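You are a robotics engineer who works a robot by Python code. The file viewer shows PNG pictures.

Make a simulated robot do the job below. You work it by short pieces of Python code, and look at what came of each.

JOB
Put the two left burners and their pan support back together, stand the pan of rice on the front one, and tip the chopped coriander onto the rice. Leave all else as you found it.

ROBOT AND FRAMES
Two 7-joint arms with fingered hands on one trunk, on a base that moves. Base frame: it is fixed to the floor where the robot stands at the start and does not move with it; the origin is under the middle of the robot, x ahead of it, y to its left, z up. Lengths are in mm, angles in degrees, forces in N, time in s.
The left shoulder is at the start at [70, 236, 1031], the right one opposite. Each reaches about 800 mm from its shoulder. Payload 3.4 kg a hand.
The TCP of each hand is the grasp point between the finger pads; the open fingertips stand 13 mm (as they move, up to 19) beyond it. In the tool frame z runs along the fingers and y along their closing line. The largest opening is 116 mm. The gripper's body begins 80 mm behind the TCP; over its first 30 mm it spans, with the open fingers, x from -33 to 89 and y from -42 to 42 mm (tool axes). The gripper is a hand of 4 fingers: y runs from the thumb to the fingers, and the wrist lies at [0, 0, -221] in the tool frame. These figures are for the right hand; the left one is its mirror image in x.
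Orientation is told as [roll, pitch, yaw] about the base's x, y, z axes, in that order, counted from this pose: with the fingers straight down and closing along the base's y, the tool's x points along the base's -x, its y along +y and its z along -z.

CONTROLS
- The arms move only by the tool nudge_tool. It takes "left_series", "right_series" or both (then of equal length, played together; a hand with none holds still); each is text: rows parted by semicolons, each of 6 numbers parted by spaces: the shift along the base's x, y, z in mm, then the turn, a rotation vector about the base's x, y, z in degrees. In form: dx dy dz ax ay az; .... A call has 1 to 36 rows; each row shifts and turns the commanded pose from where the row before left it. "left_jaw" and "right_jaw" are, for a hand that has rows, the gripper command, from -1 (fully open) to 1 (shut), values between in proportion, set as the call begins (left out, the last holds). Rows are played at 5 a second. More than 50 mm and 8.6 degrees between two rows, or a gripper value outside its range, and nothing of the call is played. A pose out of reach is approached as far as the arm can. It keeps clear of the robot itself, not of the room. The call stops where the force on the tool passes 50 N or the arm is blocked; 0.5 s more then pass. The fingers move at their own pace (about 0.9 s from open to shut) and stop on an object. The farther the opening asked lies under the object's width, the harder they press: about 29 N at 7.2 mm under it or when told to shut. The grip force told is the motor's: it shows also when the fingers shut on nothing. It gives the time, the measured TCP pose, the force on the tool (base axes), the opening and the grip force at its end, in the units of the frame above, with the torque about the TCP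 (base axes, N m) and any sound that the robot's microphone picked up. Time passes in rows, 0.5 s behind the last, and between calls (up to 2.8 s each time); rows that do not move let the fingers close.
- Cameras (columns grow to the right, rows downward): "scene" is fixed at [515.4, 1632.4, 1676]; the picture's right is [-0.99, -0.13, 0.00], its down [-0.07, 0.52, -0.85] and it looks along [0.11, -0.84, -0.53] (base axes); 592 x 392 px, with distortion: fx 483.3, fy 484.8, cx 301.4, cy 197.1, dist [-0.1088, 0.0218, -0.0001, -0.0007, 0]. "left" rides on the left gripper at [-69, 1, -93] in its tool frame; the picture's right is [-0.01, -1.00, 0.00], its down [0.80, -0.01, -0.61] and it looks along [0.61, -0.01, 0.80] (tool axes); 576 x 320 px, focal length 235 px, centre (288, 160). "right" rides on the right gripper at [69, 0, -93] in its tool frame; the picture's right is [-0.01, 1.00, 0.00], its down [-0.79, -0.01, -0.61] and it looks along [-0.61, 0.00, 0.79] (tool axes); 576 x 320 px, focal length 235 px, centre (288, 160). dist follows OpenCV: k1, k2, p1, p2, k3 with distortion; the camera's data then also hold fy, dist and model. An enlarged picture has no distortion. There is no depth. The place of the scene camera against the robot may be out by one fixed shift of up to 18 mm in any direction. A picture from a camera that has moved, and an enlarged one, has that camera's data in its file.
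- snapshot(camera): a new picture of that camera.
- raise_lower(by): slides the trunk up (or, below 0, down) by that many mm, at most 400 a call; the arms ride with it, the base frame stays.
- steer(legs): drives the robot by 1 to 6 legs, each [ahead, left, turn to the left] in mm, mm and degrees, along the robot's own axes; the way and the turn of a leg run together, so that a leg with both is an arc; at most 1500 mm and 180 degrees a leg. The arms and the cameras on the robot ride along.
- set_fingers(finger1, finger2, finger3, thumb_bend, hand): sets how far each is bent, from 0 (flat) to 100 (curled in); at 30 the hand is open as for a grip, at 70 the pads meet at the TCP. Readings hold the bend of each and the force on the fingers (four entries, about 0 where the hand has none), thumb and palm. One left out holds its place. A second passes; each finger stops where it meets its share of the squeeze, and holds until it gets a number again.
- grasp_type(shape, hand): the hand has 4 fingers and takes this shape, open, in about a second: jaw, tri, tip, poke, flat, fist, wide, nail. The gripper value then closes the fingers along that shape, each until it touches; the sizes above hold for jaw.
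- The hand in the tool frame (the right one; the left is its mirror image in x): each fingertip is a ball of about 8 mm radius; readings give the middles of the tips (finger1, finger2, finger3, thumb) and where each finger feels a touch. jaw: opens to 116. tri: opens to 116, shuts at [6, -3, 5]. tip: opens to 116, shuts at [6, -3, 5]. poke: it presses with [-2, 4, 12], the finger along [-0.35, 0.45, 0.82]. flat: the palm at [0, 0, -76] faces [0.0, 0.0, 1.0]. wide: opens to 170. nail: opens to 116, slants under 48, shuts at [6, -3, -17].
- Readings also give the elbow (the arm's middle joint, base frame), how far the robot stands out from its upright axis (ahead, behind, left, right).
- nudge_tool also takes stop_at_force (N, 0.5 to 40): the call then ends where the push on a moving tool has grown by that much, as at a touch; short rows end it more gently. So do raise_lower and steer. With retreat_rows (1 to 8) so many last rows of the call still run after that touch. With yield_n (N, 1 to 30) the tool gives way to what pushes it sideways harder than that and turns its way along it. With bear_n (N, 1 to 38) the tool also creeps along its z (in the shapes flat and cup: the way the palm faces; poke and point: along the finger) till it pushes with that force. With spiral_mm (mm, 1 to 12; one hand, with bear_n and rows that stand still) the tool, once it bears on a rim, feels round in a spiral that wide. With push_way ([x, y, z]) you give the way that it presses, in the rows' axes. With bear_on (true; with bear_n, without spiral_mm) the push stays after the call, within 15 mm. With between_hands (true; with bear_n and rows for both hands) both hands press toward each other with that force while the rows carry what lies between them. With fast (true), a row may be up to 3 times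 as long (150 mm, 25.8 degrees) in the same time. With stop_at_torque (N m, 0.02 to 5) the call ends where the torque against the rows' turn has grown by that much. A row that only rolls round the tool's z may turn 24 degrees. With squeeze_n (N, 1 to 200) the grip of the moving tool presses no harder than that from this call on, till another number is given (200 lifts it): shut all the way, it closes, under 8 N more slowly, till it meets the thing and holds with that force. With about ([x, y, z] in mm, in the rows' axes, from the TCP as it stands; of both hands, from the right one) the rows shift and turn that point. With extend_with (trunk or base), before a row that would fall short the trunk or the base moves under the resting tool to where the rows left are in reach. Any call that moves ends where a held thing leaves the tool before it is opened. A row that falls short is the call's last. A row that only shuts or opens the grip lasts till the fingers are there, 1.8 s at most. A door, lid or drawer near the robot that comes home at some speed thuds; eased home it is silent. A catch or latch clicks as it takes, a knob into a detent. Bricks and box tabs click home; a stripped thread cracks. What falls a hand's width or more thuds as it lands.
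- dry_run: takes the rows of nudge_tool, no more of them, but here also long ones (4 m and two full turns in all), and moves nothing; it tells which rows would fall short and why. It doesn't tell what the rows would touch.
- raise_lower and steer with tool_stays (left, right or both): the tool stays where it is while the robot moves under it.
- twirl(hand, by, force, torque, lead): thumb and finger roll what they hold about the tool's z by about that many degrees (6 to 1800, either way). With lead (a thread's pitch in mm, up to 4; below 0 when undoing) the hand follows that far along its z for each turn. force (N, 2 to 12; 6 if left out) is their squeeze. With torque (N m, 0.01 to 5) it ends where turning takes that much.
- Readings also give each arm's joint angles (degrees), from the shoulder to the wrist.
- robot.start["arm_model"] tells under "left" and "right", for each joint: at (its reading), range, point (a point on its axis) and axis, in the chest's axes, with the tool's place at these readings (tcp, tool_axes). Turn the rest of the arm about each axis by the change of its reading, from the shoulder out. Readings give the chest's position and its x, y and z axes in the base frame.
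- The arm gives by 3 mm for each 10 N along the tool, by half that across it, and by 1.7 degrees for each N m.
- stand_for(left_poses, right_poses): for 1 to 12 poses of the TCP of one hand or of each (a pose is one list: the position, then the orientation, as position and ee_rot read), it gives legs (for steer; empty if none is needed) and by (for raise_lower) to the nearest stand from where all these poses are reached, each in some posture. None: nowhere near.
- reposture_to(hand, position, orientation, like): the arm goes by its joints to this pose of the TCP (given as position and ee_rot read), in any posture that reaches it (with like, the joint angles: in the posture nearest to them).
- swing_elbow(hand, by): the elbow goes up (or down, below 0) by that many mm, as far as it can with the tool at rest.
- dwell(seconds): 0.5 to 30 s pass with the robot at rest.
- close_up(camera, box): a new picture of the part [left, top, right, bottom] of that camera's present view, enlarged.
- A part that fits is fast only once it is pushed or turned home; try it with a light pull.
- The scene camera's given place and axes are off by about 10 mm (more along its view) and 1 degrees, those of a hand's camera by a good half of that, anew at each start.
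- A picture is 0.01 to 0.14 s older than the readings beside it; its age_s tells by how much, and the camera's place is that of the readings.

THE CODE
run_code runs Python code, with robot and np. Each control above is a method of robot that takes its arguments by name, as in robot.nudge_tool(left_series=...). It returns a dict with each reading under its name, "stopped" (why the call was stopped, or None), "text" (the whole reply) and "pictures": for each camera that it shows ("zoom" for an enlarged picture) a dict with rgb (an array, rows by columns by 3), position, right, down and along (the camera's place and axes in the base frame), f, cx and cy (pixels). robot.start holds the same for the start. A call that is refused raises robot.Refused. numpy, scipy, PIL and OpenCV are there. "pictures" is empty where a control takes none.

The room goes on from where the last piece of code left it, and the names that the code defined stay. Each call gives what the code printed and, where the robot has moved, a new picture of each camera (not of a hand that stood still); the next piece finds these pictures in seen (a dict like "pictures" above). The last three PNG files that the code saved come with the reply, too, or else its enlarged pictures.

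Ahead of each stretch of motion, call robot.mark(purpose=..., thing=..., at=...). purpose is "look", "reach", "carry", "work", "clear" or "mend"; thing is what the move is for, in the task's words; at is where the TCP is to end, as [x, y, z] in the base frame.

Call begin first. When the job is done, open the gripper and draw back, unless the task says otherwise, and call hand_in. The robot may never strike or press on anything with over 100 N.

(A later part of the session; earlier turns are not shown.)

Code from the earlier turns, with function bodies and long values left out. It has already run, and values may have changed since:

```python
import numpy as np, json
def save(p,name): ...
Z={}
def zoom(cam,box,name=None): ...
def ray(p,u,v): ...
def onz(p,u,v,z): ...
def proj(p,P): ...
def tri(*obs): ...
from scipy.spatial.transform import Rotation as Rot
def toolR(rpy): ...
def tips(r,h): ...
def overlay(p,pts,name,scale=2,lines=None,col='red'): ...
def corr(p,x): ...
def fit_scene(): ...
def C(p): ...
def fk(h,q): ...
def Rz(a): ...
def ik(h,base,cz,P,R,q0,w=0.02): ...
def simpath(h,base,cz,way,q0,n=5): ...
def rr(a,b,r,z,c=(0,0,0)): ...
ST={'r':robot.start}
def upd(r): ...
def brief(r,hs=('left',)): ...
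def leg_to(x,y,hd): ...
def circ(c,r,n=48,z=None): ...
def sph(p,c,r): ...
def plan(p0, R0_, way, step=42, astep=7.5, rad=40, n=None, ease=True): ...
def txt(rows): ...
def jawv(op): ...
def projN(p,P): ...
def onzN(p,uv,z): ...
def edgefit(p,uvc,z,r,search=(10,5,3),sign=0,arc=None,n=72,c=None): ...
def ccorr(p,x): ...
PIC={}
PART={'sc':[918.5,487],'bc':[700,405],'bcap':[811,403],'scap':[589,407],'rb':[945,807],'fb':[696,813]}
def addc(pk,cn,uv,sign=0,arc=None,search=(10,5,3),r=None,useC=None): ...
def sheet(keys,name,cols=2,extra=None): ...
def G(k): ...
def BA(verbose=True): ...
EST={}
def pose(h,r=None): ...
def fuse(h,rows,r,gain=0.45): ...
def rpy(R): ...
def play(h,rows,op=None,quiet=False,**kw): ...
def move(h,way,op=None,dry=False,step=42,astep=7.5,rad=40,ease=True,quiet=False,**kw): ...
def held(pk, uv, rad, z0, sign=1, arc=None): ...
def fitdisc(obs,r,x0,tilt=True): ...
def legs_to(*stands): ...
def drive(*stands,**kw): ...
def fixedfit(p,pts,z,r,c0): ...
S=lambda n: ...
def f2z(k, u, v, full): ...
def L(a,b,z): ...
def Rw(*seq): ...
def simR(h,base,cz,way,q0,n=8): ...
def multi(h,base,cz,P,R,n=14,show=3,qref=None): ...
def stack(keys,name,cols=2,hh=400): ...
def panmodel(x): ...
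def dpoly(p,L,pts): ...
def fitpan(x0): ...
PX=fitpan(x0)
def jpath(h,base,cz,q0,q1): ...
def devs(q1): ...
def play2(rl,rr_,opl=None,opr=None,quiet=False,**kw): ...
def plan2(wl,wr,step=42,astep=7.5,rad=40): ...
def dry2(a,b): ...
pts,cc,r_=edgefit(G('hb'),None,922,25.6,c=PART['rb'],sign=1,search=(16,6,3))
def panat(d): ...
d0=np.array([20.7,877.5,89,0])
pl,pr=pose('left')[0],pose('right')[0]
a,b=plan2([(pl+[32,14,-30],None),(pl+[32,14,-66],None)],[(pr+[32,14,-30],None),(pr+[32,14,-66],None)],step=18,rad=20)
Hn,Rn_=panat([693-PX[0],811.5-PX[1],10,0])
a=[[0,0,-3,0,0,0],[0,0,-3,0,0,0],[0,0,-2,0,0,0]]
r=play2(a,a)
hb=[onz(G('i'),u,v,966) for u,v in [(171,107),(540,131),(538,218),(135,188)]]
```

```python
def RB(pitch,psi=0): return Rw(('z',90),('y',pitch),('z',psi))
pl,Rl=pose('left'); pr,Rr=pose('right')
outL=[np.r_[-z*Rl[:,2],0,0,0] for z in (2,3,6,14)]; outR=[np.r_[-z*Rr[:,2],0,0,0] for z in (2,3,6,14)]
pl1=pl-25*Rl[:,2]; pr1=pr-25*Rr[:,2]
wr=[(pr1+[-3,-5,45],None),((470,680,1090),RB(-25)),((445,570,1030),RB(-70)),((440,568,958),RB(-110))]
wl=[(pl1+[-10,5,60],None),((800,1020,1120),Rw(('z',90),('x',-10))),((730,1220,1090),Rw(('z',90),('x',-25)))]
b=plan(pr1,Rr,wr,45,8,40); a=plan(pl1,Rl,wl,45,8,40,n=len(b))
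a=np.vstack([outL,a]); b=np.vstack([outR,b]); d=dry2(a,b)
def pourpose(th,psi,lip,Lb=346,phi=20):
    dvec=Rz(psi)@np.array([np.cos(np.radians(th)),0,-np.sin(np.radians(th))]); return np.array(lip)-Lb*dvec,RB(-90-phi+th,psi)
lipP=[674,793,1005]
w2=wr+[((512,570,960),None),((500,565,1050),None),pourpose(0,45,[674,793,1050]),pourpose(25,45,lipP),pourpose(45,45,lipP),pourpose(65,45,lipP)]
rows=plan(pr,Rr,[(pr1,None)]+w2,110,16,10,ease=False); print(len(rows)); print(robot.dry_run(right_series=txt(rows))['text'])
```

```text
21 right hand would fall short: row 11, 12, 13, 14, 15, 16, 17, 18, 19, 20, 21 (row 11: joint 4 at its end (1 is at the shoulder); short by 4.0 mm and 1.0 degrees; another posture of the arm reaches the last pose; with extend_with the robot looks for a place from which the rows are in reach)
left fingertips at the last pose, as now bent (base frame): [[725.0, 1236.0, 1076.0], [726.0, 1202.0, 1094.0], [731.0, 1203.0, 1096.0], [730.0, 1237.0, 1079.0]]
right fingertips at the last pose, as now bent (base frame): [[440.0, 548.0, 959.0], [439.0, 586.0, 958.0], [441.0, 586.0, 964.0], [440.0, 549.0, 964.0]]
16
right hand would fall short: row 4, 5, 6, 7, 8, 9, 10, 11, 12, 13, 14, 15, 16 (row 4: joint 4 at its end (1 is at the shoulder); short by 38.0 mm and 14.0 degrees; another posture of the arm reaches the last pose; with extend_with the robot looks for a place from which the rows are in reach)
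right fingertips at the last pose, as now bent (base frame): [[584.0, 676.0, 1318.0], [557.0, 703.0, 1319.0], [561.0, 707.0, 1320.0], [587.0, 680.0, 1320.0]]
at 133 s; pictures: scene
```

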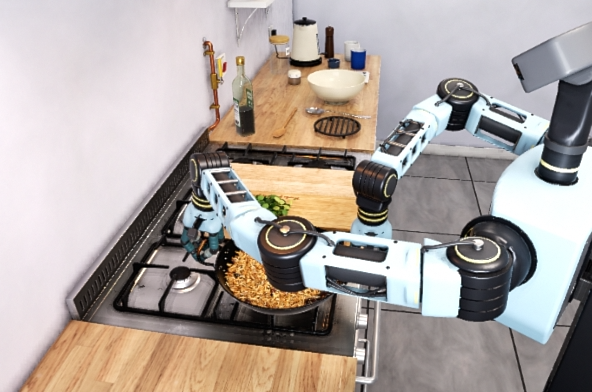

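```python
def tryp(way,delta=(0,0,0),label=''):
    D=np.array(delta,float); w=[(pr1+[0,0,50],None)]+[(np.array(P,float)+D,o) for P,o in way]
    rows=plan(pr,Rr,w,75,11,15,ease=False)
    if len(rows)>36: rows=plan(pr,Rr,w,75,11,15,n=36,ease=False)
    t=robot.dry_run(right_series=txt(rows))['text'].split('\n')[0]; print(label,delta,len(rows),t[:330])
grasp=[((440,568,958),RB(-110)),((512,570,960),None)]
def pour(psi): return [((500,565,1050),None),pourpose(0,psi,[674,793,1050]),pourpose(25,psi,lipP),pourpose(45,psi,lipP),pourpose(62,psi,lipP)]
A1=[((550,640,1130),RB(-55)),((520,540,1080),RB(-95)),((440,555,1010),RB(-108))]
A2=[((480,600,1080),RB(-20)),((450,480,1040),RB(-75))]
A3=[((470,680,1090),RB(-25)),((445,570,1030),RB(-70))]
tryp(A1+grasp,label='A1');tryp(A2+grasp,label='A2')
tryp(A1+grasp+pour(45),label='A1 pour');tryp(A2+grasp+pour(45),label='A2 pour')
for D in [(120,0,0),(200,0,0),(120,-100,0),(0,0,-120),(120,0,-100)]:
    tryp(A3+grasp,D,'A3'); tryp(A3+grasp+pour(45),D,'A3 pour')
```

```text
A1 (0, 0, 0) 13 every row is in reach
A2 (0, 0, 0) 14 every row is in reach
A1 pour (0, 0, 0) 24 right hand would fall short: row 21, 22, 23, 24 (row 21: joint 3, 5 at its end (1 is at the shoulder); short by 33.0 mm and 7.0 degrees; another posture of the arm reaches the last pose; with extend_with the robot looks for a place from which the rows are in reach)
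A2 pour (0, 0, 0) 25 right hand would fall short: row 22, 23, 24, 25 (row 22: joint 3, 5 at its end (1 is at the shoulder); short by 35.0 mm and 7.0 degrees; another posture of the arm reaches the last pose; with extend_with the robot looks for a place from which the rows are in reach)
A3 (120, 0, 0) 12 every row is in reach
A3 pour (120, 0, 0) 23 every row is in reach
A3 (200, 0, 0) 13 every row is in reach
A3 pour (200, 0, 0) 24 right hand would fall short: row 24 (row 24: joint 5 at its end (1 is at the shoulder); short by 38.0 mm and 6.0 degrees; the last pose is in reach with the trunk moved by 150.0 mm; with extend_with the robot looks for a place from which the rows are in reach)
A3 (120, -100, 0) 14 every row is in reach
A3 pour (120, -100, 0) 25 every row is in reach
A3 (0, 0, -120) 12 every row is in reach
A3 pour (0, 0, -120) 23 right hand would fall short: row 21, 22, 23 (row 21: joint 3, 5 at its end (1 is at the shoulder); short by 40.0 mm and 6.0 degrees; another posture of the arm reaches the last pose; with extend_with the robot looks for a place from which the rows are in reach)
A3 (120, 0, -100) 13 every row is in reach
A3 pour (120, 0, -100) 24 every row is in reach
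at 133 s; pictures: scene
```

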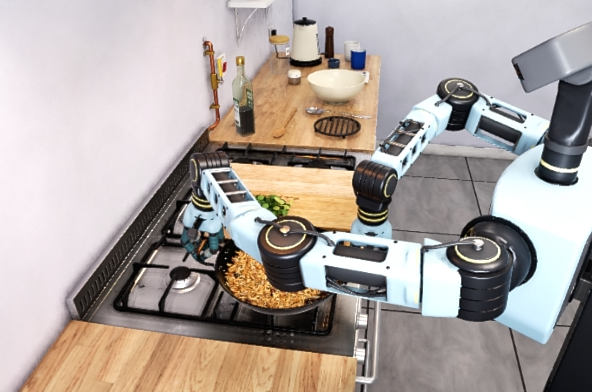

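```python
def RB(pitch,psi=0): return Rw(('z',-90),('y',pitch),('z',psi))
B=(167.4,938.8,-34.0); Rb=Rz(B[2]); c=np.array([B[0],B[1],1219])
qs=simR('right',B,1219,[((485,760,1085),Rr)],ST['r']['right_joint angles'],n=3)
for goal,Rg in [((430,568,985),RB(-105)),((440,560,1020),RB(-95))]:
    qg,e,el=ik('right',B,1219,goal,Rg,[35,45,-80,105,72,56,-24],w=0.05); print('goal',qg,e,el)
    for t in np.linspace(0,1,9):
        p,R,pts=fk('right',qs+(qg-qs)*t); P=c+Rb@p; print('   ',round(t,2),P,'dev',round(np.linalg.norm(P-(np.array([485,760,1085])*(1-t)+np.array(goal)*t))),'z',np.round(Rb@R[:,2],2),'wrist',c+Rb@pts[5])
for psi in (35,45,60):
    print(psi); simR('right',B,1219,[((440,568,958),RB(-110)),((512,570,960),RB(-110)),((500,565,1050),RB(-110)),pourpose(0,psi,[674,793,1050]),pourpose(25,psi,lipP),pourpose(45,psi,lipP),pourpose(65,psi,lipP)],qg,n=5)
```

```text
(485, 760, 1085) q [ 112.3   12.9  -95.4  102.4  111.6  -85.6 -125.5] err 0.0 max 0.0 elbow [ 284.6  532.4 1320.9] wrist [ 486.4  760.5 1306. ]
goal [ 26.7  70.7 -85.2 118.9  74.1  56.7 -29.6] 0.0344934978472659 [  -0.3  464.7 1116. ]
    0.0 [ 483.5  764.  1085. ] dev 4 z [-0. -0. -1.] wrist [ 484.8  764.5 1306.5]
    0.12 [ 519.5  787.1 1054.4] dev 68 z [ 0.1  0.3 -0.9] wrist [ 488.7  716.6 1262.1]
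    0.25 [ 552.3  794.2 1036.9] dev 118 z [ 0.3  0.5 -0.8] wrist [ 482.1  673.9 1209.1]
    0.38 [ 576.9  780.7 1025.2] dev 147 z [ 0.5  0.6 -0.6] wrist [ 463.6  638.1 1151.3]
    0.5 [ 587.   748.2 1013.8] dev 156 z [ 0.7  0.6 -0.4] wrist [ 432.9  610.2 1092.7]
    0.62 [ 577.6  703.1 1001.2] dev 143 z [ 0.8  0.5 -0.2] wrist [ 390.5  590.3 1037.7]
    0.75 [546.4 653.7 989.3] dev 111 z [ 0.9  0.3 -0. ] wrist [338.2 578.1 989.9]
    0.88 [495.  608.2 982.5] dev 62 z [1.  0.2 0.1] wrist [278.5 572.5 952.5]
    1.0 [428.5 572.  985. ] dev 4 z [1.  0.  0.3] wrist [214.6 572.  927.7]
goal [ 32.3  80.5 -82.  131.7  90.3  42.4 -37.5] 0.09941924728583848 [ -19.8  458.2 1159.9]
    0.0 [ 483.5  764.  1085. ] dev 4 z [-0. -0. -1.] wrist [ 484.8  764.5 1306.5]
    0.12 [ 505.3  784.9 1058.8] dev 59 z [ 0.1  0.3 -0.9] wrist [ 482.2  714.8 1267.6]
    0.25 [ 526.1  792.8 1045.7] dev 101 z [ 0.2  0.6 -0.8] wrist [ 469.9  670.7 1221.7]
    0.38 [ 543.   782.5 1039.4] dev 125 z [ 0.4  0.7 -0.6] wrist [ 447.1  633.7 1172.5]
    0.5 [ 551.4  753.7 1034.4] dev 130 z [ 0.6  0.7 -0.4] wrist [ 414.1  604.7 1124. ]
    0.62 [ 546.5  710.6 1028.1] dev 118 z [ 0.8  0.6 -0.2] wrist [ 372.3  584.  1079.9]
    0.75 [ 525.4  659.9 1021.2] dev 91 z [ 0.9  0.4 -0.1] wrist [ 323.8  571.  1043.3]
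    0.88 [ 488.3  608.9 1017.1] dev 50 z [1.  0.2 0. ] wrist [ 271.3  564.8 1016.4]
    1.0 [ 438.5  564.  1020. ] dev 4 z [1.  0.  0.1] wrist [ 217.9  564.  1000.6]
35
   (440, 568, 958) q [ 22.7  62.  -82.2 107.5  67.   61.8 -24.9] err 0.0 max 0.0 elbow [  17.8  477.3 1079.5] wrist [232.3 568.  882.4]
   (512, 570, 960) q [ 25.5  50.9 -76.2  99.5  68.4  53.  -24.8] err 0.0 max 0.0 elbow [  59.   490.  1047.3] wrist [304.3 570.  884.4]
   (500, 565, 1050) q [ 25.1  62.4 -68.4 118.8  79.5  44.9 -33. ] err 0.0 max 0.0 elbow [  25.6  469.8 1088.1] wrist [292.3 565.  974.4]
   [ 390.6  594.5 1050. ] q [ 31.2  80.7 -77.1 115.6  31.1  60.1  23.5] err 0.0 max 0.0 elbow [ -19.8  457.8 1161.6] wrist [220.5 475.4 974.4]
   [ 417.1  613.1 1151.2] q [ 38.4  98.9 -52.  137.7  10.9  28.1  69.5] err 0.0 max 0.0 elbow [ -58.7  474.1 1246.1] wrist [ 236.8  486.9 1170.5]
   [ 473.6  652.7 1249.7] q [102.7  72.7 -77.5 129.7 -58.7  42.1 167.4] err 0.1 max 0.1 elbow [  38.2  434.  1249.5] wrist [ 309.5  537.8 1343.1]
   [ 554.2  709.1 1318.6] q [ 151.5   30.2 -119.    96.4  -25.5   50.8  160.6] err 0.0 max 0.1 elbow [ 136.9  532.8 1431.9] wrist [ 426.2  619.5 1474.9]
45
   (440, 568, 958) q [ 22.7  62.  -82.2 107.5  67.   61.8 -24.9] err 0.0 max 0.0 elbow [  17.8  477.3 1079.5] wrist [232.3 568.  882.4]
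   (512, 570, 960) q [ 25.5  50.9 -76.2  99.5  68.4  53.  -24.8] err 0.0 max 0.0 elbow [  59.   490.  1047.3] wrist [304.3 570.  884.4]
   (500, 565, 1050) q [ 25.1  62.4 -68.4 118.8  79.5  44.9 -33. ] err 0.0 max 0.0 elbow [  25.6  469.8 1088.1] wrist [292.3 565.  974.4]
   [ 429.3  548.3 1050. ] q [ 44.8  69.8 -80.3  95.4  20.5  69.3  44.2] err 0.0 max 0.0 elbow [  28.8  447.3 1137.4] wrist [282.5 401.5 974.4]
   [ 452.3  571.3 1151.2] q [ 64.9  82.4 -72.5 116.2  -8.1  45.2  87.8] err 0.0 max 0.0 elbow [  -5.6  445.8 1200.5] wrist [ 296.6  415.6 1170.5]
   [ 501.   620.  1249.7] q [105.9  65.8 -85.7 112.5 -39.4  49.5 140.1] err 0.0 max 0.0 elbow [  69.8  430.7 1259.6] wrist [ 359.4  478.4 1343.1]
   [ 570.6  689.6 1318.6] q [ 138.4   30.2 -109.5   85.3  -27.9   61.   148.9] err 0.0 max 0.0 elbow [ 172.4  510.5 1400.3] wrist [ 460.1  579.1 1474.9]
60
   (440, 568, 958) q [ 22.7  62.  -82.2 107.5  67.   61.8 -24.9] err 0.0 max 0.0 elbow [  17.8  477.3 1079.5] wrist [232.3 568.  882.4]
   (512, 570, 960) q [ 25.5  50.9 -76.2  99.5  68.4  53.  -24.8] err 0.0 max 0.0 elbow [  59.   490.  1047.3] wrist [304.3 570.  884.4]
   (500, 565, 1050) q [ 25.1  62.4 -68.4 118.8  79.5  44.9 -33. ] err 0.0 max 0.0 elbow [  25.6  469.8 1088.1] wrist [292.3 565.  974.4]
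   [ 501.   493.4 1050. ] q [ 59.7  41.2 -84.3  47.9  12.   95.7  64.7] err 0.0 max 0.0 elbow [ 166.8  460.8 1109.1] wrist [397.2 313.5 974.4]
   [ 517.2  521.4 1151.2] q [ 78.9  56.1 -82.6  76.6  -9.8  73.5  88.3] err 0.0 max 0.0 elbow [ 119.3  429.6 1189.6] wrist [ 407.1  330.8 1170.5]
   [ 551.7  581.1 1249.7] q [102.9  47.4 -87.   79.8 -26.6  70.7 116.4] err 0.0 max 0.0 elbow [ 157.8  438.8 1267.2] wrist [ 451.5  407.7 1343.1]
   [ 600.9  666.4 1318.6] q [123.3  20.7 -97.4  60.1 -30.   80.  130.8] err 0.0 max 0.0 elbow [ 239.5  518.4 1362.9] wrist [ 522.8  531.  1474.9]
at 133 s; pictures: none, as the robot has not moved
```

```python
for S_,goal,Rg in [((480,740,1130),(430,520,1060),RB(-95)),((470,700,1120),(420,520,1040),RB(-100)),((460,650,1110),(410,520,1020),RB(-105)),((440,620,1100),(400,520,1000),RB(-105))]:
    qs,e,el=ik('right',B,1219,S_,Rr,[113,20,-95,105,112,-88,-130],w=0.05)
    qg,e2,el=ik('right',B,1219,goal,Rg,[35,60,-80,105,72,56,-24],w=0.05); print(S_,goal,qs,qg,round(e,1),round(e2,1))
    for t in np.linspace(0,1,7):
        p,R,pts=fk('right',qs+(qg-qs)*t); P=c+Rb@p; Rwld=Rb@R
        body=np.array([[19,50,0],[19,-50,0],[-19,50,0],[-19,-50,0],[0,55,-45],[0,-55,-45],[89,0,-93],[-55,0,-120]])@Rwld.T+P
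        print('   ',round(t,2),P,'dev',round(np.linalg.norm(P-(np.array(S_)*(1-t)+np.array(goal)*t))),'lowest',body[np.argmin(body[:,2])])
```

```text
(480, 740, 1130) (430, 520, 1060) [ 116.3   16.5  -92.6  101.   116.   -90.4 -129. ] [ 36.3  90.4 -78.5 133.9  87.9  38.3 -25.7] 0.0 0.1
    0.0 [ 478.5  744.  1130. ] dev 4 lowest [ 528.8  762.2 1129.6]
    0.17 [ 516.5  753.1 1095.4] dev 71 lowest [ 464.1  759.2 1087. ]
    0.33 [ 546.1  736.8 1077.4] dev 112 lowest [ 565.9  693.4 1053.1]
    0.5 [ 556.9  692.1 1064.7] dev 123 lowest [ 560.1  657.7 1023.9]
    0.67 [ 539.7  630.3 1053.6] dev 104 lowest [ 534.3  614.5 1002.8]
    0.83 [ 493.7  569.1 1049.4] dev 61 lowest [489.8 573.  996.2]
    1.0 [ 428.5  524.  1060. ] dev 4 lowest [ 388.5  524.  1001.2]
(470, 700, 1120) (420, 520, 1040) [ 115.3   23.9  -94.2  105.   114.2  -90.4 -132.7] [ 33.   86.5 -81.6 128.4  79.   47.3 -22. ] 0.0 0.1
    0.0 [ 468.5  704.  1120. ] dev 4 lowest [ 518.8  722.2 1119.6]
    0.17 [ 514.   719.4 1077.3] dev 78 lowest [ 462.   726.7 1067.3]
    0.33 [ 548.1  708.9 1054.1] dev 124 lowest [ 566.6  663.9 1031.9]
    0.5 [ 559.8  670.1 1039. ] dev 136 lowest [562.2 634.1 999.5]
    0.67 [ 540.4  615.  1028.4] dev 116 lowest [536.1 598.  977.8]
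    0.83 [ 490.1  561.4 1026.5] dev 68 lowest [489.3 564.5 973.1]
    1.0 [ 418.5  524.  1040. ] dev 4 lowest [383.8 524.  978. ]
(460, 650, 1110) (410, 520, 1020) [ 114.2   32.2  -96.2  107.5  111.8  -90.9 -138.7] [ 30.2  81.8 -84.  122.   72.4  56.1 -19.5] 0.0 0.0
    0.0 [ 458.5  654.  1110. ] dev 4 lowest [ 508.8  672.2 1109.6]
    0.17 [ 512.   673.9 1058.8] dev 84 lowest [ 460.5  682.  1046.9]
    0.33 [ 550.1  669.3 1029.9] dev 134 lowest [ 567.2  622.3 1010.9]
    0.5 [ 562.1  638.6 1012.8] dev 147 lowest [563.8 600.2 975.6]
    0.67 [ 540.5  593.9 1003.4] dev 127 lowest [537.2 574.6 953.6]
    0.83 [ 486.4  551.6 1004.4] dev 75 lowest [446.9 527.2 950.6]
    1.0 [ 408.5  524.  1020. ] dev 4 lowest [379.3 524.  955.2]
(440, 620, 1100) (400, 520, 1000) [ 113.7   39.4  -97.4  111.8  110.1  -90.9 -141.7] [ 28.5  80.4 -85.5 118.9  69.9  59.1 -18.5] 0.0 0.0
    0.0 [ 438.5  624.  1100. ] dev 4 lowest [ 488.8  642.2 1099.6]
    0.17 [ 496.1  646.8 1046.1] dev 85 lowest [ 444.8  655.3 1033.7]
    0.33 [ 537.   645.9 1014.8] dev 136 lowest [553.1 597.9 997.5]
    0.5 [550.6 620.6 995.9] dev 150 lowest [551.2 580.8 960.1]
    0.67 [530.2 582.3 985.5] dev 130 lowest [526.1 561.6 936.4]
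    0.83 [476.9 546.5 985.7] dev 77 lowest [478.8 547.  932.2]
    1.0 [ 398.5  524.  1000. ] dev 4 lowest [369.3 524.  935.2]
at 133 s; pictures: none, as the robot has not moved
```

```python
robot.mark(purpose='clear',thing='pan of rice',at=[730,1220,1090])
wr=[(pr1+[-2,-3,60],None),((480,730,1150),None)]
a=plan(pl1,Rl,wl,45,8,40); b=plan(pr1,Rr,wr,45,8,40,n=len(a))
a=np.vstack([outL,a]); b=np.vstack([outR,b]); d=dry2(a,b)
if 'every row' in d['text']:
    r=play2(a,b,20,20)
    zoom('scene',[160,170,420,340],'he');PIC['he']=('scene',None)
    overlay(G('he'),[],'o1.png',lines=[Hn[1],Hn[-1],Rn_])
```

```text
17 every row is in reach
left fingertips at the last pose, as now bent (base frame): [[725.0, 1236.0, 1076.0], [726.0, 1202.0, 1093.0], [731.0, 1203.0, 1096.0], [730.0, 1237.0, 1078.0]]
right fingertips at the last pose, as now bent (base frame): [[479.0, 710.0, 1150.0], [479.0, 748.0, 1151.0], [484.0, 748.0, 1147.0], [484.0, 711.0, 1148.0]]
t 137.5 stopped: None base [167.4, 938.8, -34.0] chest [170.1, 940.4, 1217.7]
left [729.7, 1220.9, 1088.0] [0.2, 25.1, 90.2] F [-0.2, -0.1, 0.1] M [0.01, 0.0, -0.01] open 18.9 grip 0.0 
   q [80.6, 115.2, -72.3, 94.1, -61.0, 92.1, 16.6] elb [428.7, 1358.4, 1240.8] ff [0.0, 0.0, 0.0, 0.0, 0.0, 0.0] bend [63.0, 63.0, 63.0, 64.0]
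right [479.3, 728.8, 1152.3] [0.2, 0.2, 89.1] F [-0.1, 0.4, 0.7] M [0.0, 0.0, -0.03] open 20.5 grip 0.1 
   q [115.1, 18.4, -87.8, 100.0, 115.3, -95.6, -130.0] elb [260.2, 519.2, 1330.7] ff [0.0, 0.0, 0.0, 0.0, 0.0, 0.1] bend [63.0, 63.0, 63.0, 63.0]
extra {"left joints allow a turn about the tool's z of": [190.0, -160.0], "right joints allow a turn about the tool's z of": [330.0, -40.0]}
   est [ 729.9 1220.4 1089.1] [ 479.7  729.5 1151. ]
at 137 s; pictures: scene, right, left, o1.png
```

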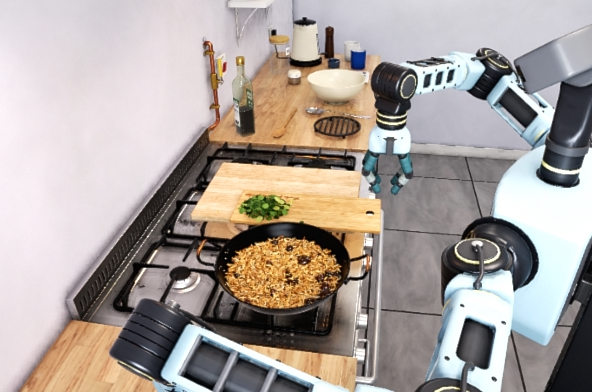

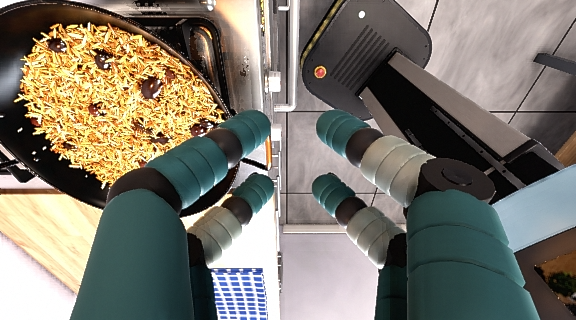

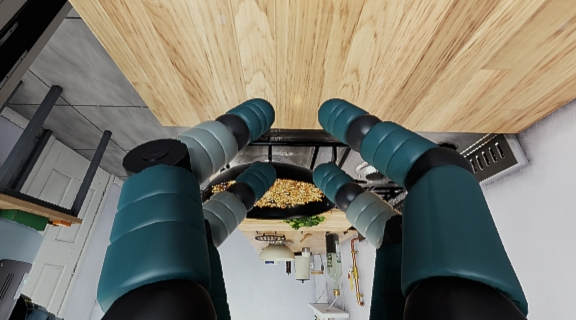

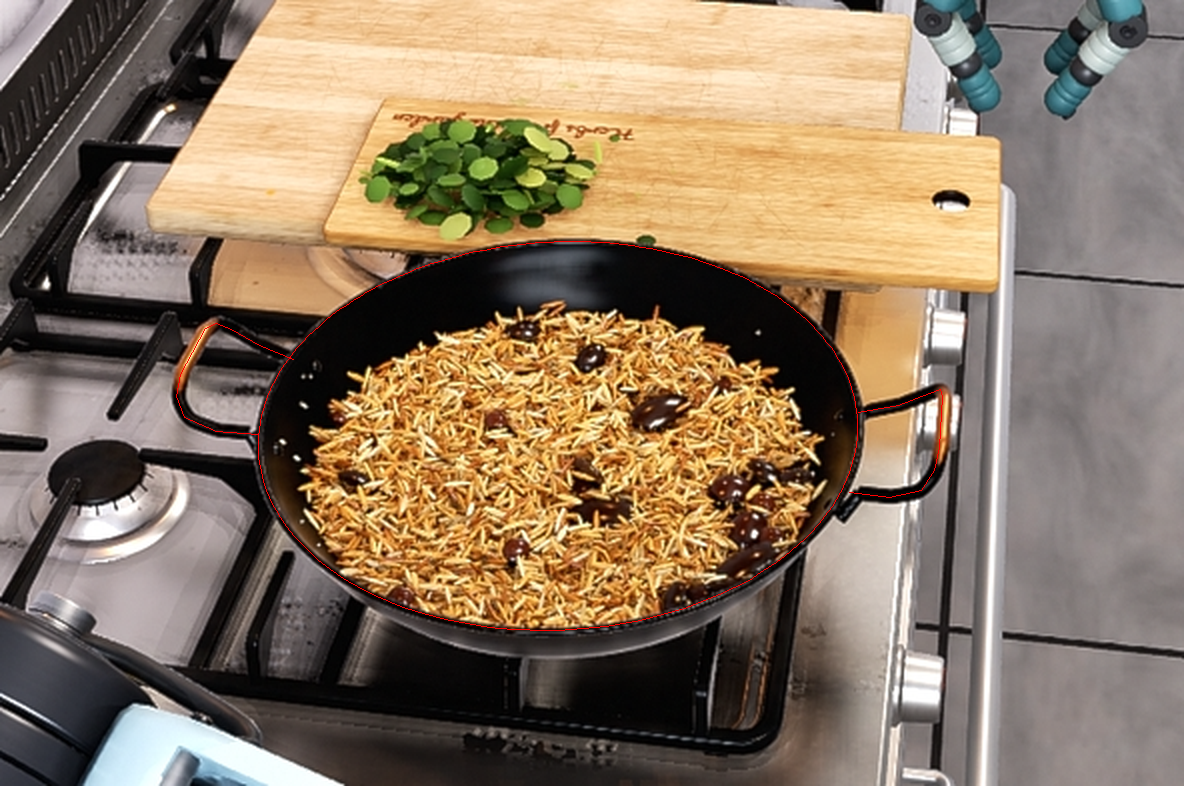

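```python
robot.mark(purpose='reach',thing='board with the chopped coriander',at=[512,570,960])
goal=(430,510,1080); Rg=RB(-92); qs=np.array(ST['r']['right_joint angles'])
qg,e2,el=ik('right',B,1218,goal,Rg,[38,85,-80,125,80,45,-24],w=0.05); print(qg,e2,rpy(Rg))
for t in np.linspace(0,1,7):
    p,R,pts=fk('right',qs+(qg-qs)*t); P=c+Rb@p; body=np.array([[19,50,0],[19,-50,0],[-19,50,0],[-19,-50,0],[0,55,-45],[0,-55,-45],[89,0,-93],[-55,0,-120]])@(Rb@R).T+P
    print('   ',round(t,2),P,'lowest',body[np.argmin(body[:,2])])
r=upd(robot.reposture_to(hand='right',position=list(goal),orientation=[float(round(x,2)) for x in rpy(Rg)],like=[float(round(x,1)) for x in qg])); EST.pop('right',None); brief(r,('right',))
```

```text
[ 40.5  95.2 -76.8 136.8  92.3  32.  -24.4] 0.07570471506453892 [ 92.  -0. -90.]
    0.0 [ 475.8  731.9 1154.7] lowest [ 426.   751.5 1154.6]
    0.17 [ 511.9  733.1 1118.1] lowest [ 459.6  739.6 1109.4]
    0.33 [ 538.8  713.3 1097. ] lowest [ 557.6  668.7 1074.1]
    0.5 [ 547.4  669.7 1082.6] lowest [ 549.   633.8 1043. ]
    0.67 [ 530.5  612.2 1072.1] lowest [ 523.   594.9 1022. ]
    0.83 [ 487.9  555.7 1069.5] lowest [ 481.5  558.7 1016.5]
    1.0 [ 428.5  514.  1081. ] lowest [ 385.5  514.  1024.4]
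t 140.3 stopped: None base [167.4, 938.8, -34.0] chest [167.9, 938.7, 1218.7]
right [429.2, 510.1, 1080.4] [92.0, 0.0, -90.0] F [-0.5, 0.1, -0.6] M [-0.01, -0.01, -0.02] open 20.6 grip 0.0 
   q [43.9, 95.2, -80.0, 136.3, 91.0, 31.7, -23.1] elb [-56.8, 472.6, 1219.0] ff [0.0, 0.0, 0.0, 0.0, 0.1, 0.0] bend [63.0, 63.0, 63.0, 63.0]
at 140 s; pictures: scene, right
```

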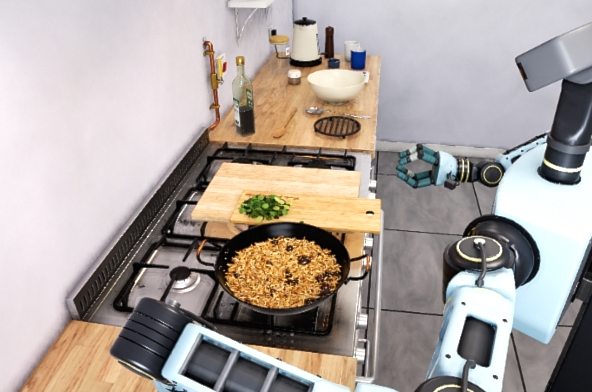

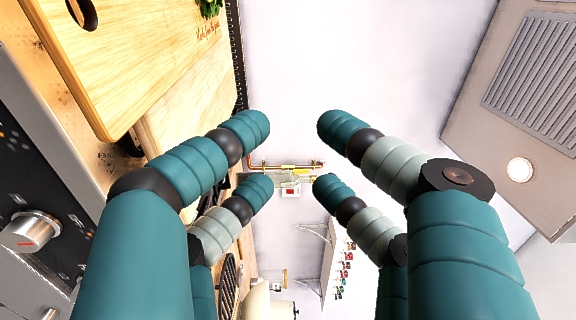

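```python
Z['R4']=seen['right'];PIC['R4']=('right','R4')
w=[((428,555,1000),RB(-104)),((445,570,960),RB(-110))]
rows=plan(*pose('right'),w+[((512,570,960),None)]+pour(52),75,11,15,ease=False); print(robot.dry_run(right_series=txt(rows))['text'])
r=move('right',w,op=32,step=32)
zoom('right',[170,0,410,220],'ia');PIC['ia']=('right','R5')
```

```text
every row is in reach
right fingertips at the last pose, as now bent (base frame): [[570.0, 689.0, 1320.0], [599.0, 665.0, 1321.0], [585.0, 647.0, 1293.0], [554.0, 670.0, 1294.0]]
t 142.8 stopped: None base [167.4, 938.8, -34.0] chest [168.2, 938.9, 1218.4]
right [446.4, 570.1, 959.6] [109.7, 0.1, -89.9] F [-0.5, 0.1, 0.2] M [0.0, 0.03, -0.03] open 32.0 grip 0.2 
   q [26.6, 61.7, -85.6, 107.6, 68.9, 61.7, -25.4] elb [21.1, 475.8, 1082.6] ff [0.1, 0.0, 0.0, 0.1, 0.0, 0.1] bend [59.0, 59.0, 59.0, 59.0]
extra {"right joints allow a turn about the tool's z of": [200.0, -150.0]}
   est [445.6 570.  959.8] [109.9   0.  -90. ]
at 143 s; pictures: scene, right, 302_zoom.png
```

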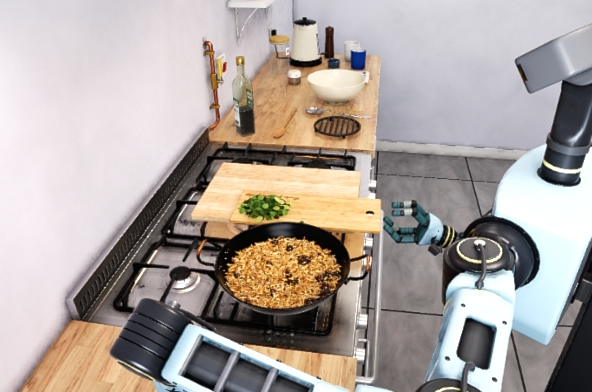

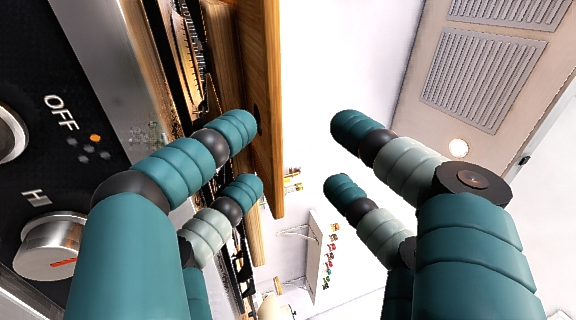

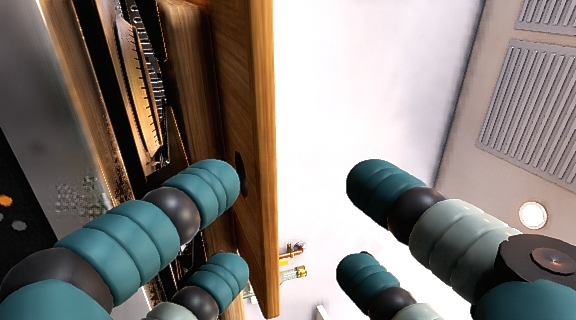

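```python
Z['R5']=seen['right'];PIC['R5']=('right','R5')
def onx(p,u,v,x):
    o,d=ray(p,u,v); return o+d*(x-o[0])/d[0]
pa=G('ia')
for v,ub,ut in [(20,250,272),(160,257,275.5),(300,263,279)]: print(onx(pa,ub,v,476.3),onx(pa,ut,v,476.3))
print('end corner',onx(pa,272,318,476.3))
X,e=tri((G('R4'),519,169),(G('R5'),458,147)); print('lamp',X,e)
print('hood edges',[onz(G('R5'),u,v,X[2]) for u,v in [(575,70),(520,152),(424,0),(390,130)]])
print('right corner',tri((G('R4'),112,142),(G('ia'),279,316),(G('i'),538,131)))
overlay(pa,[],'o1.png',lines=[sph(pa,t,8) for t in tips(r,'right')])
move('right',[((512,570,960),None)],dry=True)
```

```text
[476.3 629.7 955.9] [476.3 629.5 962.4]
[476.3 587.3 955.5] [476.3 586.2 962.4]
[476.3 514.1 954.3] [476.3 511.  962.4]
end corner [476.3 498.8 958.4]
lamp [ 822.1  164.9 1725.8] [0.5, 0.5]
hood edges [array([ 670.5,  474.4, 1725.8]), array([ 663.1,  250.2, 1725.8]), array([1168.6,  581.5, 1725.8]), array([1148.5,   56.6, 1725.8])]
right corner (array([477.8, 494.9, 963.4]), [1.4, 1.3, 2.0])
3 every row is in reach
right fingertips at the last pose, as now bent (base frame): [[509.0, 589.0, 984.0], [508.0, 551.0, 984.0], [525.0, 551.0, 939.0], [525.0, 589.0, 939.0]]
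at 143 s; pictures: scene, o1.png
```

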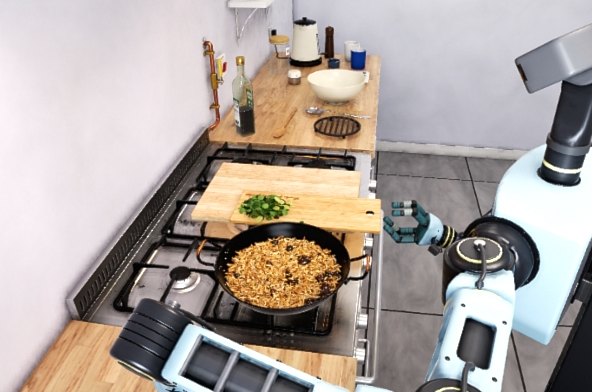

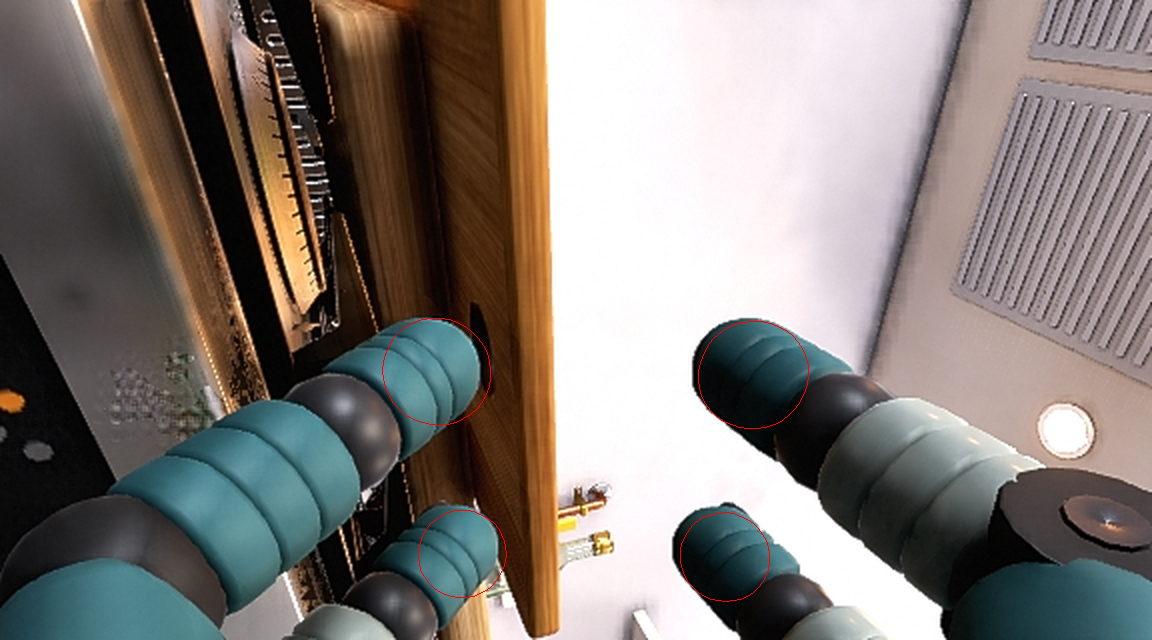

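```python
r=play('right',[[22,-0.2,-0.2,0,0,0],[20,0,-0.2,0,0,0]],quiet=True)
r=play('right',[[7,0,0,0,0,0]]*3,stop_at_force=4)
zoom('right',[170,20,410,260],'ib');zoom('scene',[340,180,430,250],'ic')
if not r['stopped']:
    r=play('right',[[0]*6]*6,op=0,squeeze_n=200); print(r['right_fingertips'])
    zoom('right',[170,20,410,260],'id');zoom('scene',[220,170,430,260],'ie');PIC['ie']=('scene',None)
```

```text
t 145.4 stopped: None base [167.4, 938.8, -34.0] chest [168.6, 938.5, 1218.3]
right [508.1, 569.7, 958.8] [109.7, 0.1, -89.9] F [0.2, -0.4, -0.6] M [0.01, -0.06, -0.02] open 32.0 grip 0.1 
   q [30.3, 52.2, -82.4, 99.8, 71.2, 55.6, -25.2] elb [64.1, 484.4, 1059.0] ff [0.1, 0.0, 0.0, 0.0, 0.1, 0.0] bend [59.0, 59.0, 59.0, 59.0]
extra {"right joints allow a turn about the tool's z of": [200.0, -150.0]}
   est [509.  569.7 959.3] [109.7   0.1 -89.9]
t 147.7 stopped: None base [167.4, 938.8, -34.0] chest [168.8, 938.4, 1218.3]
right [508.4, 569.9, 958.6] [109.5, 0.1, -89.9] F [-0.1, -0.7, -0.2] M [0.05, 0.19, -0.01] open 6.7 grip 29.0 
   q [30.3, 52.4, -82.3, 100.2, 71.6, 55.2, -25.5] elb [63.0, 484.7, 1059.1] ff [26.2, 24.7, 26.0, 0.0, 26.4, 0.1] bend [68.0, 68.0, 70.0, 68.0]
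extra {'left_mean force': [0.05, 0.12, -0.1], 'right_mean force': [0.09, 0.0, 0.1], 'right_touch': [[18.7, 6.8, 3.0], [-18.1, 6.1, 2.7], [-18.3, -3.4, 4.6], [19.5, -3.7, 4.3]], "right joints allow a turn about the tool's z of": [200.0, -150.0]}
   est [508.7 569.8 959. ] [109.6   0.1 -89.9]
[[19.4, 11.0, 4.2], [-18.7, 10.9, 4.0], [-19.1, -8.1, 4.3], [18.1, -7.9, 2.6]]
at 148 s; pictures: scene, right, 309_zoom.png, 311_zoom.png, 312_zoom.png
```

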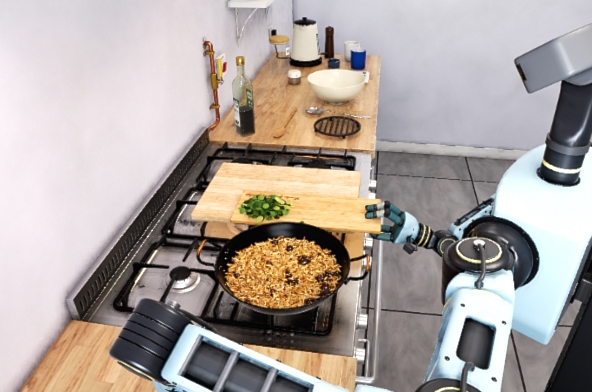

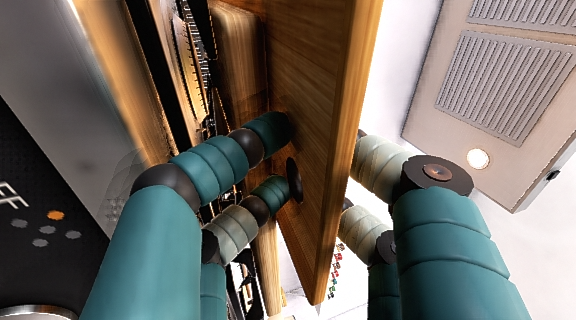

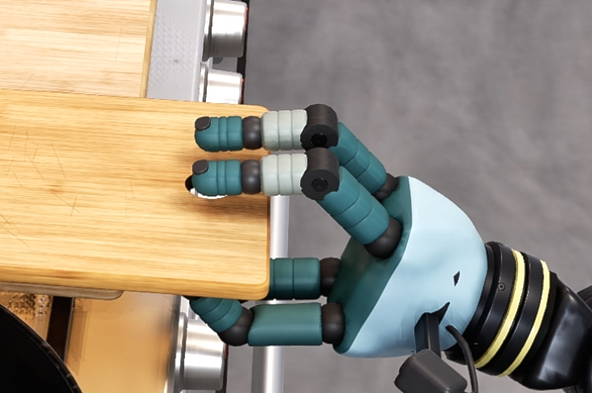

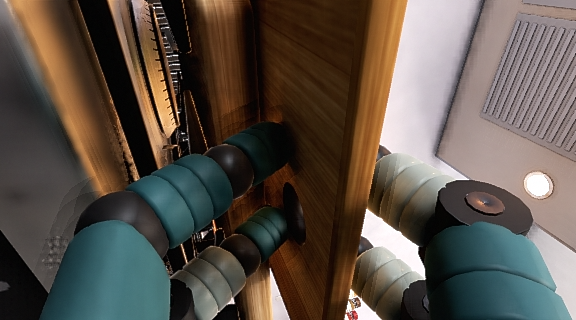

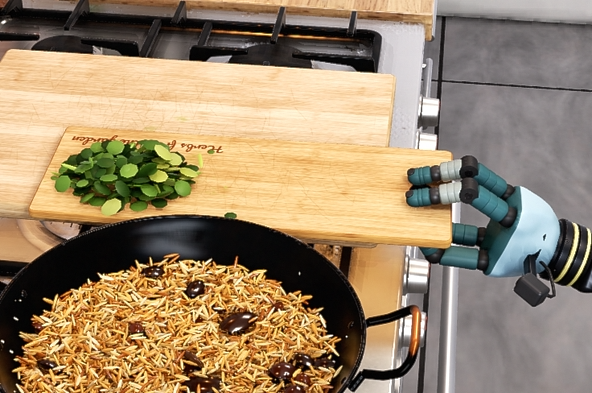

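```python
robot.mark(purpose='carry',thing='board with the chopped coriander',at=[470,530,1060])
r=play('right',[[0,0,z,0,0,0] for z in (3,6,9,8,4)]); print(r['right_fingertips'])
zoom('right',[170,20,410,260],'if');zoom('scene',[220,160,430,250],'ig');PIC['ig']=('scene',None)
BC=np.array([[860.5,494.5,965],[476,495,965],[477,645.5,965],[859.5,644.6,965]])
TCP0=np.array([508.7,569.8,959.0]); RG=RB(-109.6)
def boardat(droop=0,roll=0):
    p,R=pose('right'); Rr_=R@RG.T; Ld=Rot.from_euler('yx',[droop,roll],degrees=True).as_matrix()
    return (BC-TCP0)@(Rr_@Ld).T+p
def bl(*a): 
    b=boardat(*a); return np.vstack([b,b[:1]])
overlay(G('ig'),[],'o1.png',lines=[bl(0),bl(4)]);save(Z['if'],'o2.png')
```

```text
t 149.2 stopped: None base [167.4, 938.8, -34.0] chest [169.0, 938.7, 1220.0]
right [509.2, 569.6, 989.3] [109.7, 0.0, -89.9] F [-0.1, -0.6, -2.9] M [0.03, 0.42, 0.04] open 7.2 grip 29.1 
   q [31.9, 55.8, -81.4, 106.4, 75.0, 52.8, -28.3] elb [55.4, 474.1, 1070.9] ff [29.1, 28.4, 31.0, 0.0, 29.7, 0.1] bend [68.0, 68.0, 71.0, 68.0]
extra {'right_touch': [[19.2, 7.5, 3.4], [-19.0, 6.4, 2.4], [-19.0, -3.2, 4.6], [18.6, -2.8, 3.9]], "right joints allow a turn about the tool's z of": [200.0, -230.0]}
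   est [508.9 569.7 989.1] [109.7   0.  -89.9]
[[19.2, 10.7, 4.8], [-18.7, 10.9, 4.0], [-19.7, -7.0, 2.8], [19.3, -7.2, 2.8]]
at 149 s; pictures: scene, right, o1.png, o2.png
```

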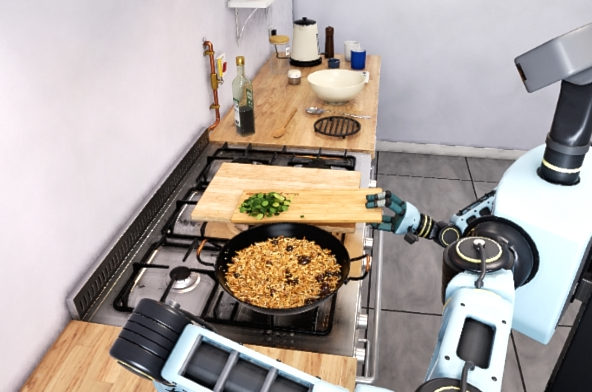

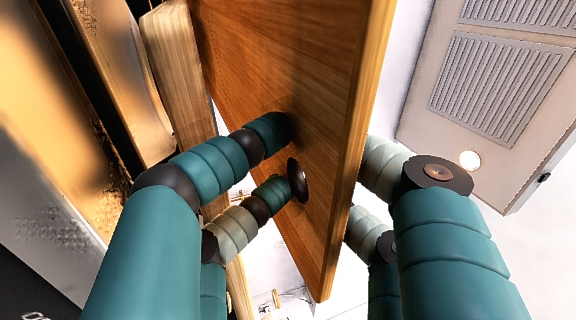

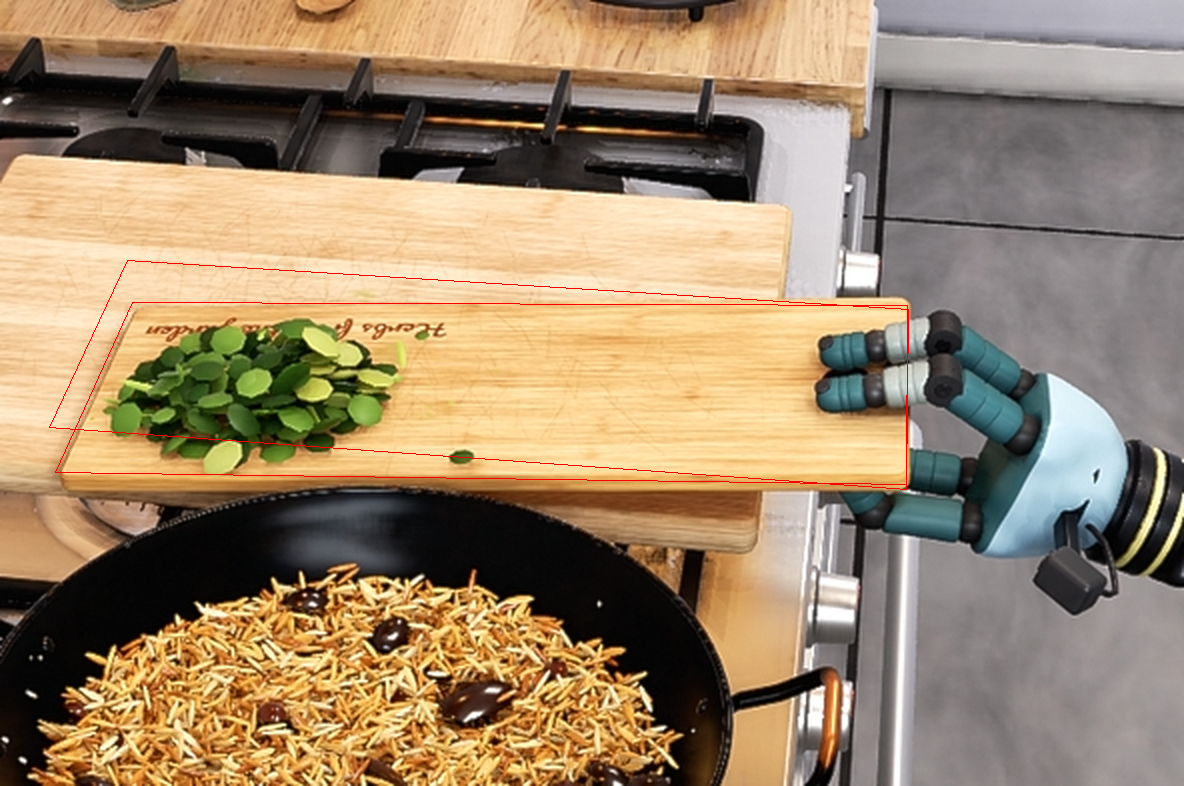

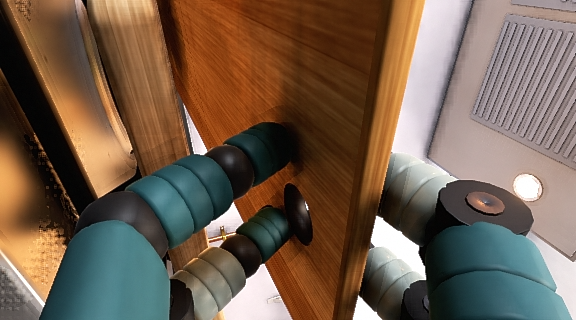

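```python
r=play('right',[[0,0,3,0,-1.5,0],[-1,0,8,0,-2.5,0],[-2,0,12,0,-2,0],[-2,0,10,0,-1,0],[-1,0,4,0,0,0]]); print(r['right_fingertips'])
zoom('right',[170,20,410,260],'ih');zoom('scene',[220,140,430,240],'ii');PIC['ii']=('scene',None)
overlay(G('ii'),[],'o1.png',lines=[bl(5),bl(9)]);save(Z['ih'],'o2.png')
```

```text
t 150.8 stopped: None base [167.4, 938.8, -34.0] chest [169.2, 938.6, 1220.0]
right [502.4, 568.2, 1025.2] [116.9, 0.2, -89.9] F [-0.4, -0.8, -3.5] M [-0.01, 0.56, -0.04] open 7.2 grip 28.5 
   q [31.8, 56.2, -79.7, 108.0, 71.9, 57.5, -26.8] elb [51.8, 476.8, 1071.7] ff [29.3, 30.6, 32.8, 0.1, 30.4, 0.0] bend [68.0, 68.0, 71.0, 68.0]
extra {'right_touch': [[18.7, 6.6, 2.9], [-18.9, 7.9, 2.3], [-18.9, -3.2, 4.9], [19.1, -2.9, 4.0]], "right joints allow a turn about the tool's z of": [200.0, -230.0]}
   est [ 502.7  569.  1025.7] [116.8   0.1 -89.9]
[[19.2, 10.7, 4.8], [-19.9, 11.9, 3.9], [-19.7, -7.0, 2.8], [19.3, -7.2, 2.8]]
at 151 s; pictures: scene, right, o1.png, o2.png
```

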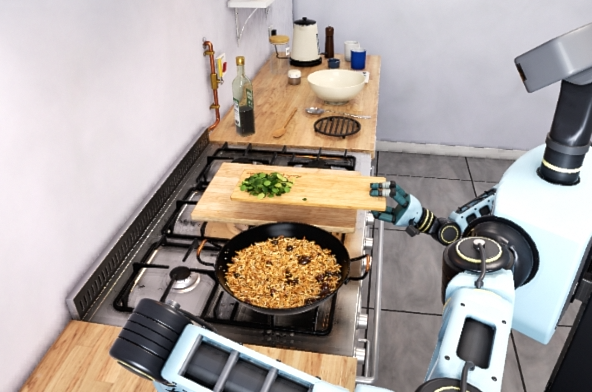

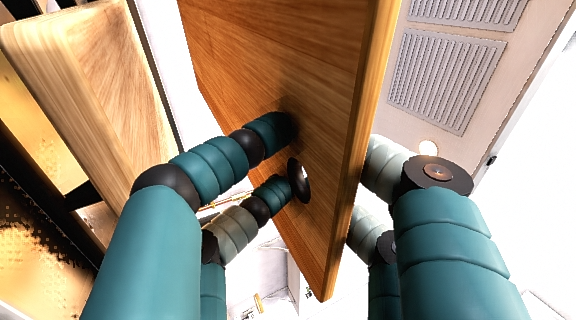

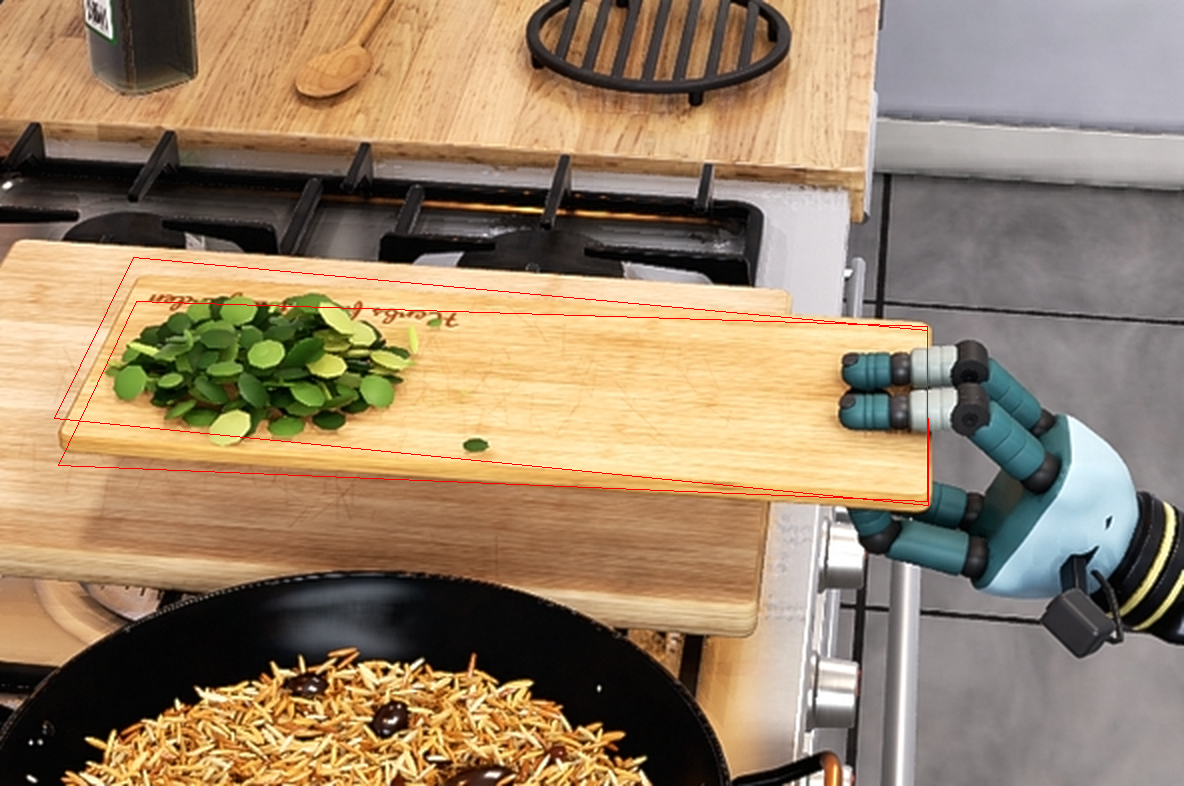

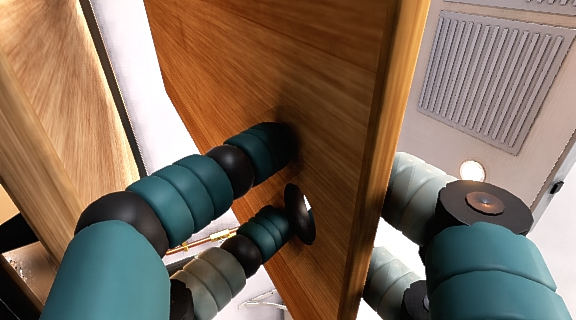

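```python
r=move('right',[((496,560,1055),RB(-118.5,4)),((456,508,1055),RB(-118.5,52))],step=16,astep=4.6,rad=20); print(r['right_fingertips'])
zoom('right',[170,20,410,260],'ij');zoom('scene',[200,160,420,320],'ik');PIC['ik']=('scene',None)
overlay(G('ik'),[],'o1.png',lines=[bl(7),bl(11)]);save(Z['ij'],'o2.png')
```

```text
t 154.3 stopped: None base [167.4, 938.8, -34.0] chest [169.9, 938.4, 1217.1]
right [455.8, 507.7, 1053.9] [118.3, -0.3, -38.1] F [-0.2, -0.2, -3.0] M [-0.45, 0.31, -0.06] open 7.1 grip 28.6 
   q [57.7, 55.5, -92.6, 71.7, 26.5, 88.5, 49.8] elb [98.2, 444.1, 1118.5] ff [29.0, 30.1, 32.3, 0.0, 30.2, 0.1] bend [68.0, 68.0, 71.0, 68.0]
extra {'right_touch': [[18.6, 7.1, 2.8], [-18.9, 6.4, 1.9], [-18.2, -3.9, 5.3], [18.6, -4.0, 5.1]], "right joints allow a turn about the tool's z of": [130.0, -270.0]}
   est [ 455.9  507.9 1054.5] [118.4  -0.1 -38. ]
[[19.2, 10.7, 4.8], [-18.7, 10.6, 3.7], [-18.9, -8.4, 2.3], [18.9, -7.8, 2.9]]
at 154 s; pictures: scene, right, o1.png, o2.png
```

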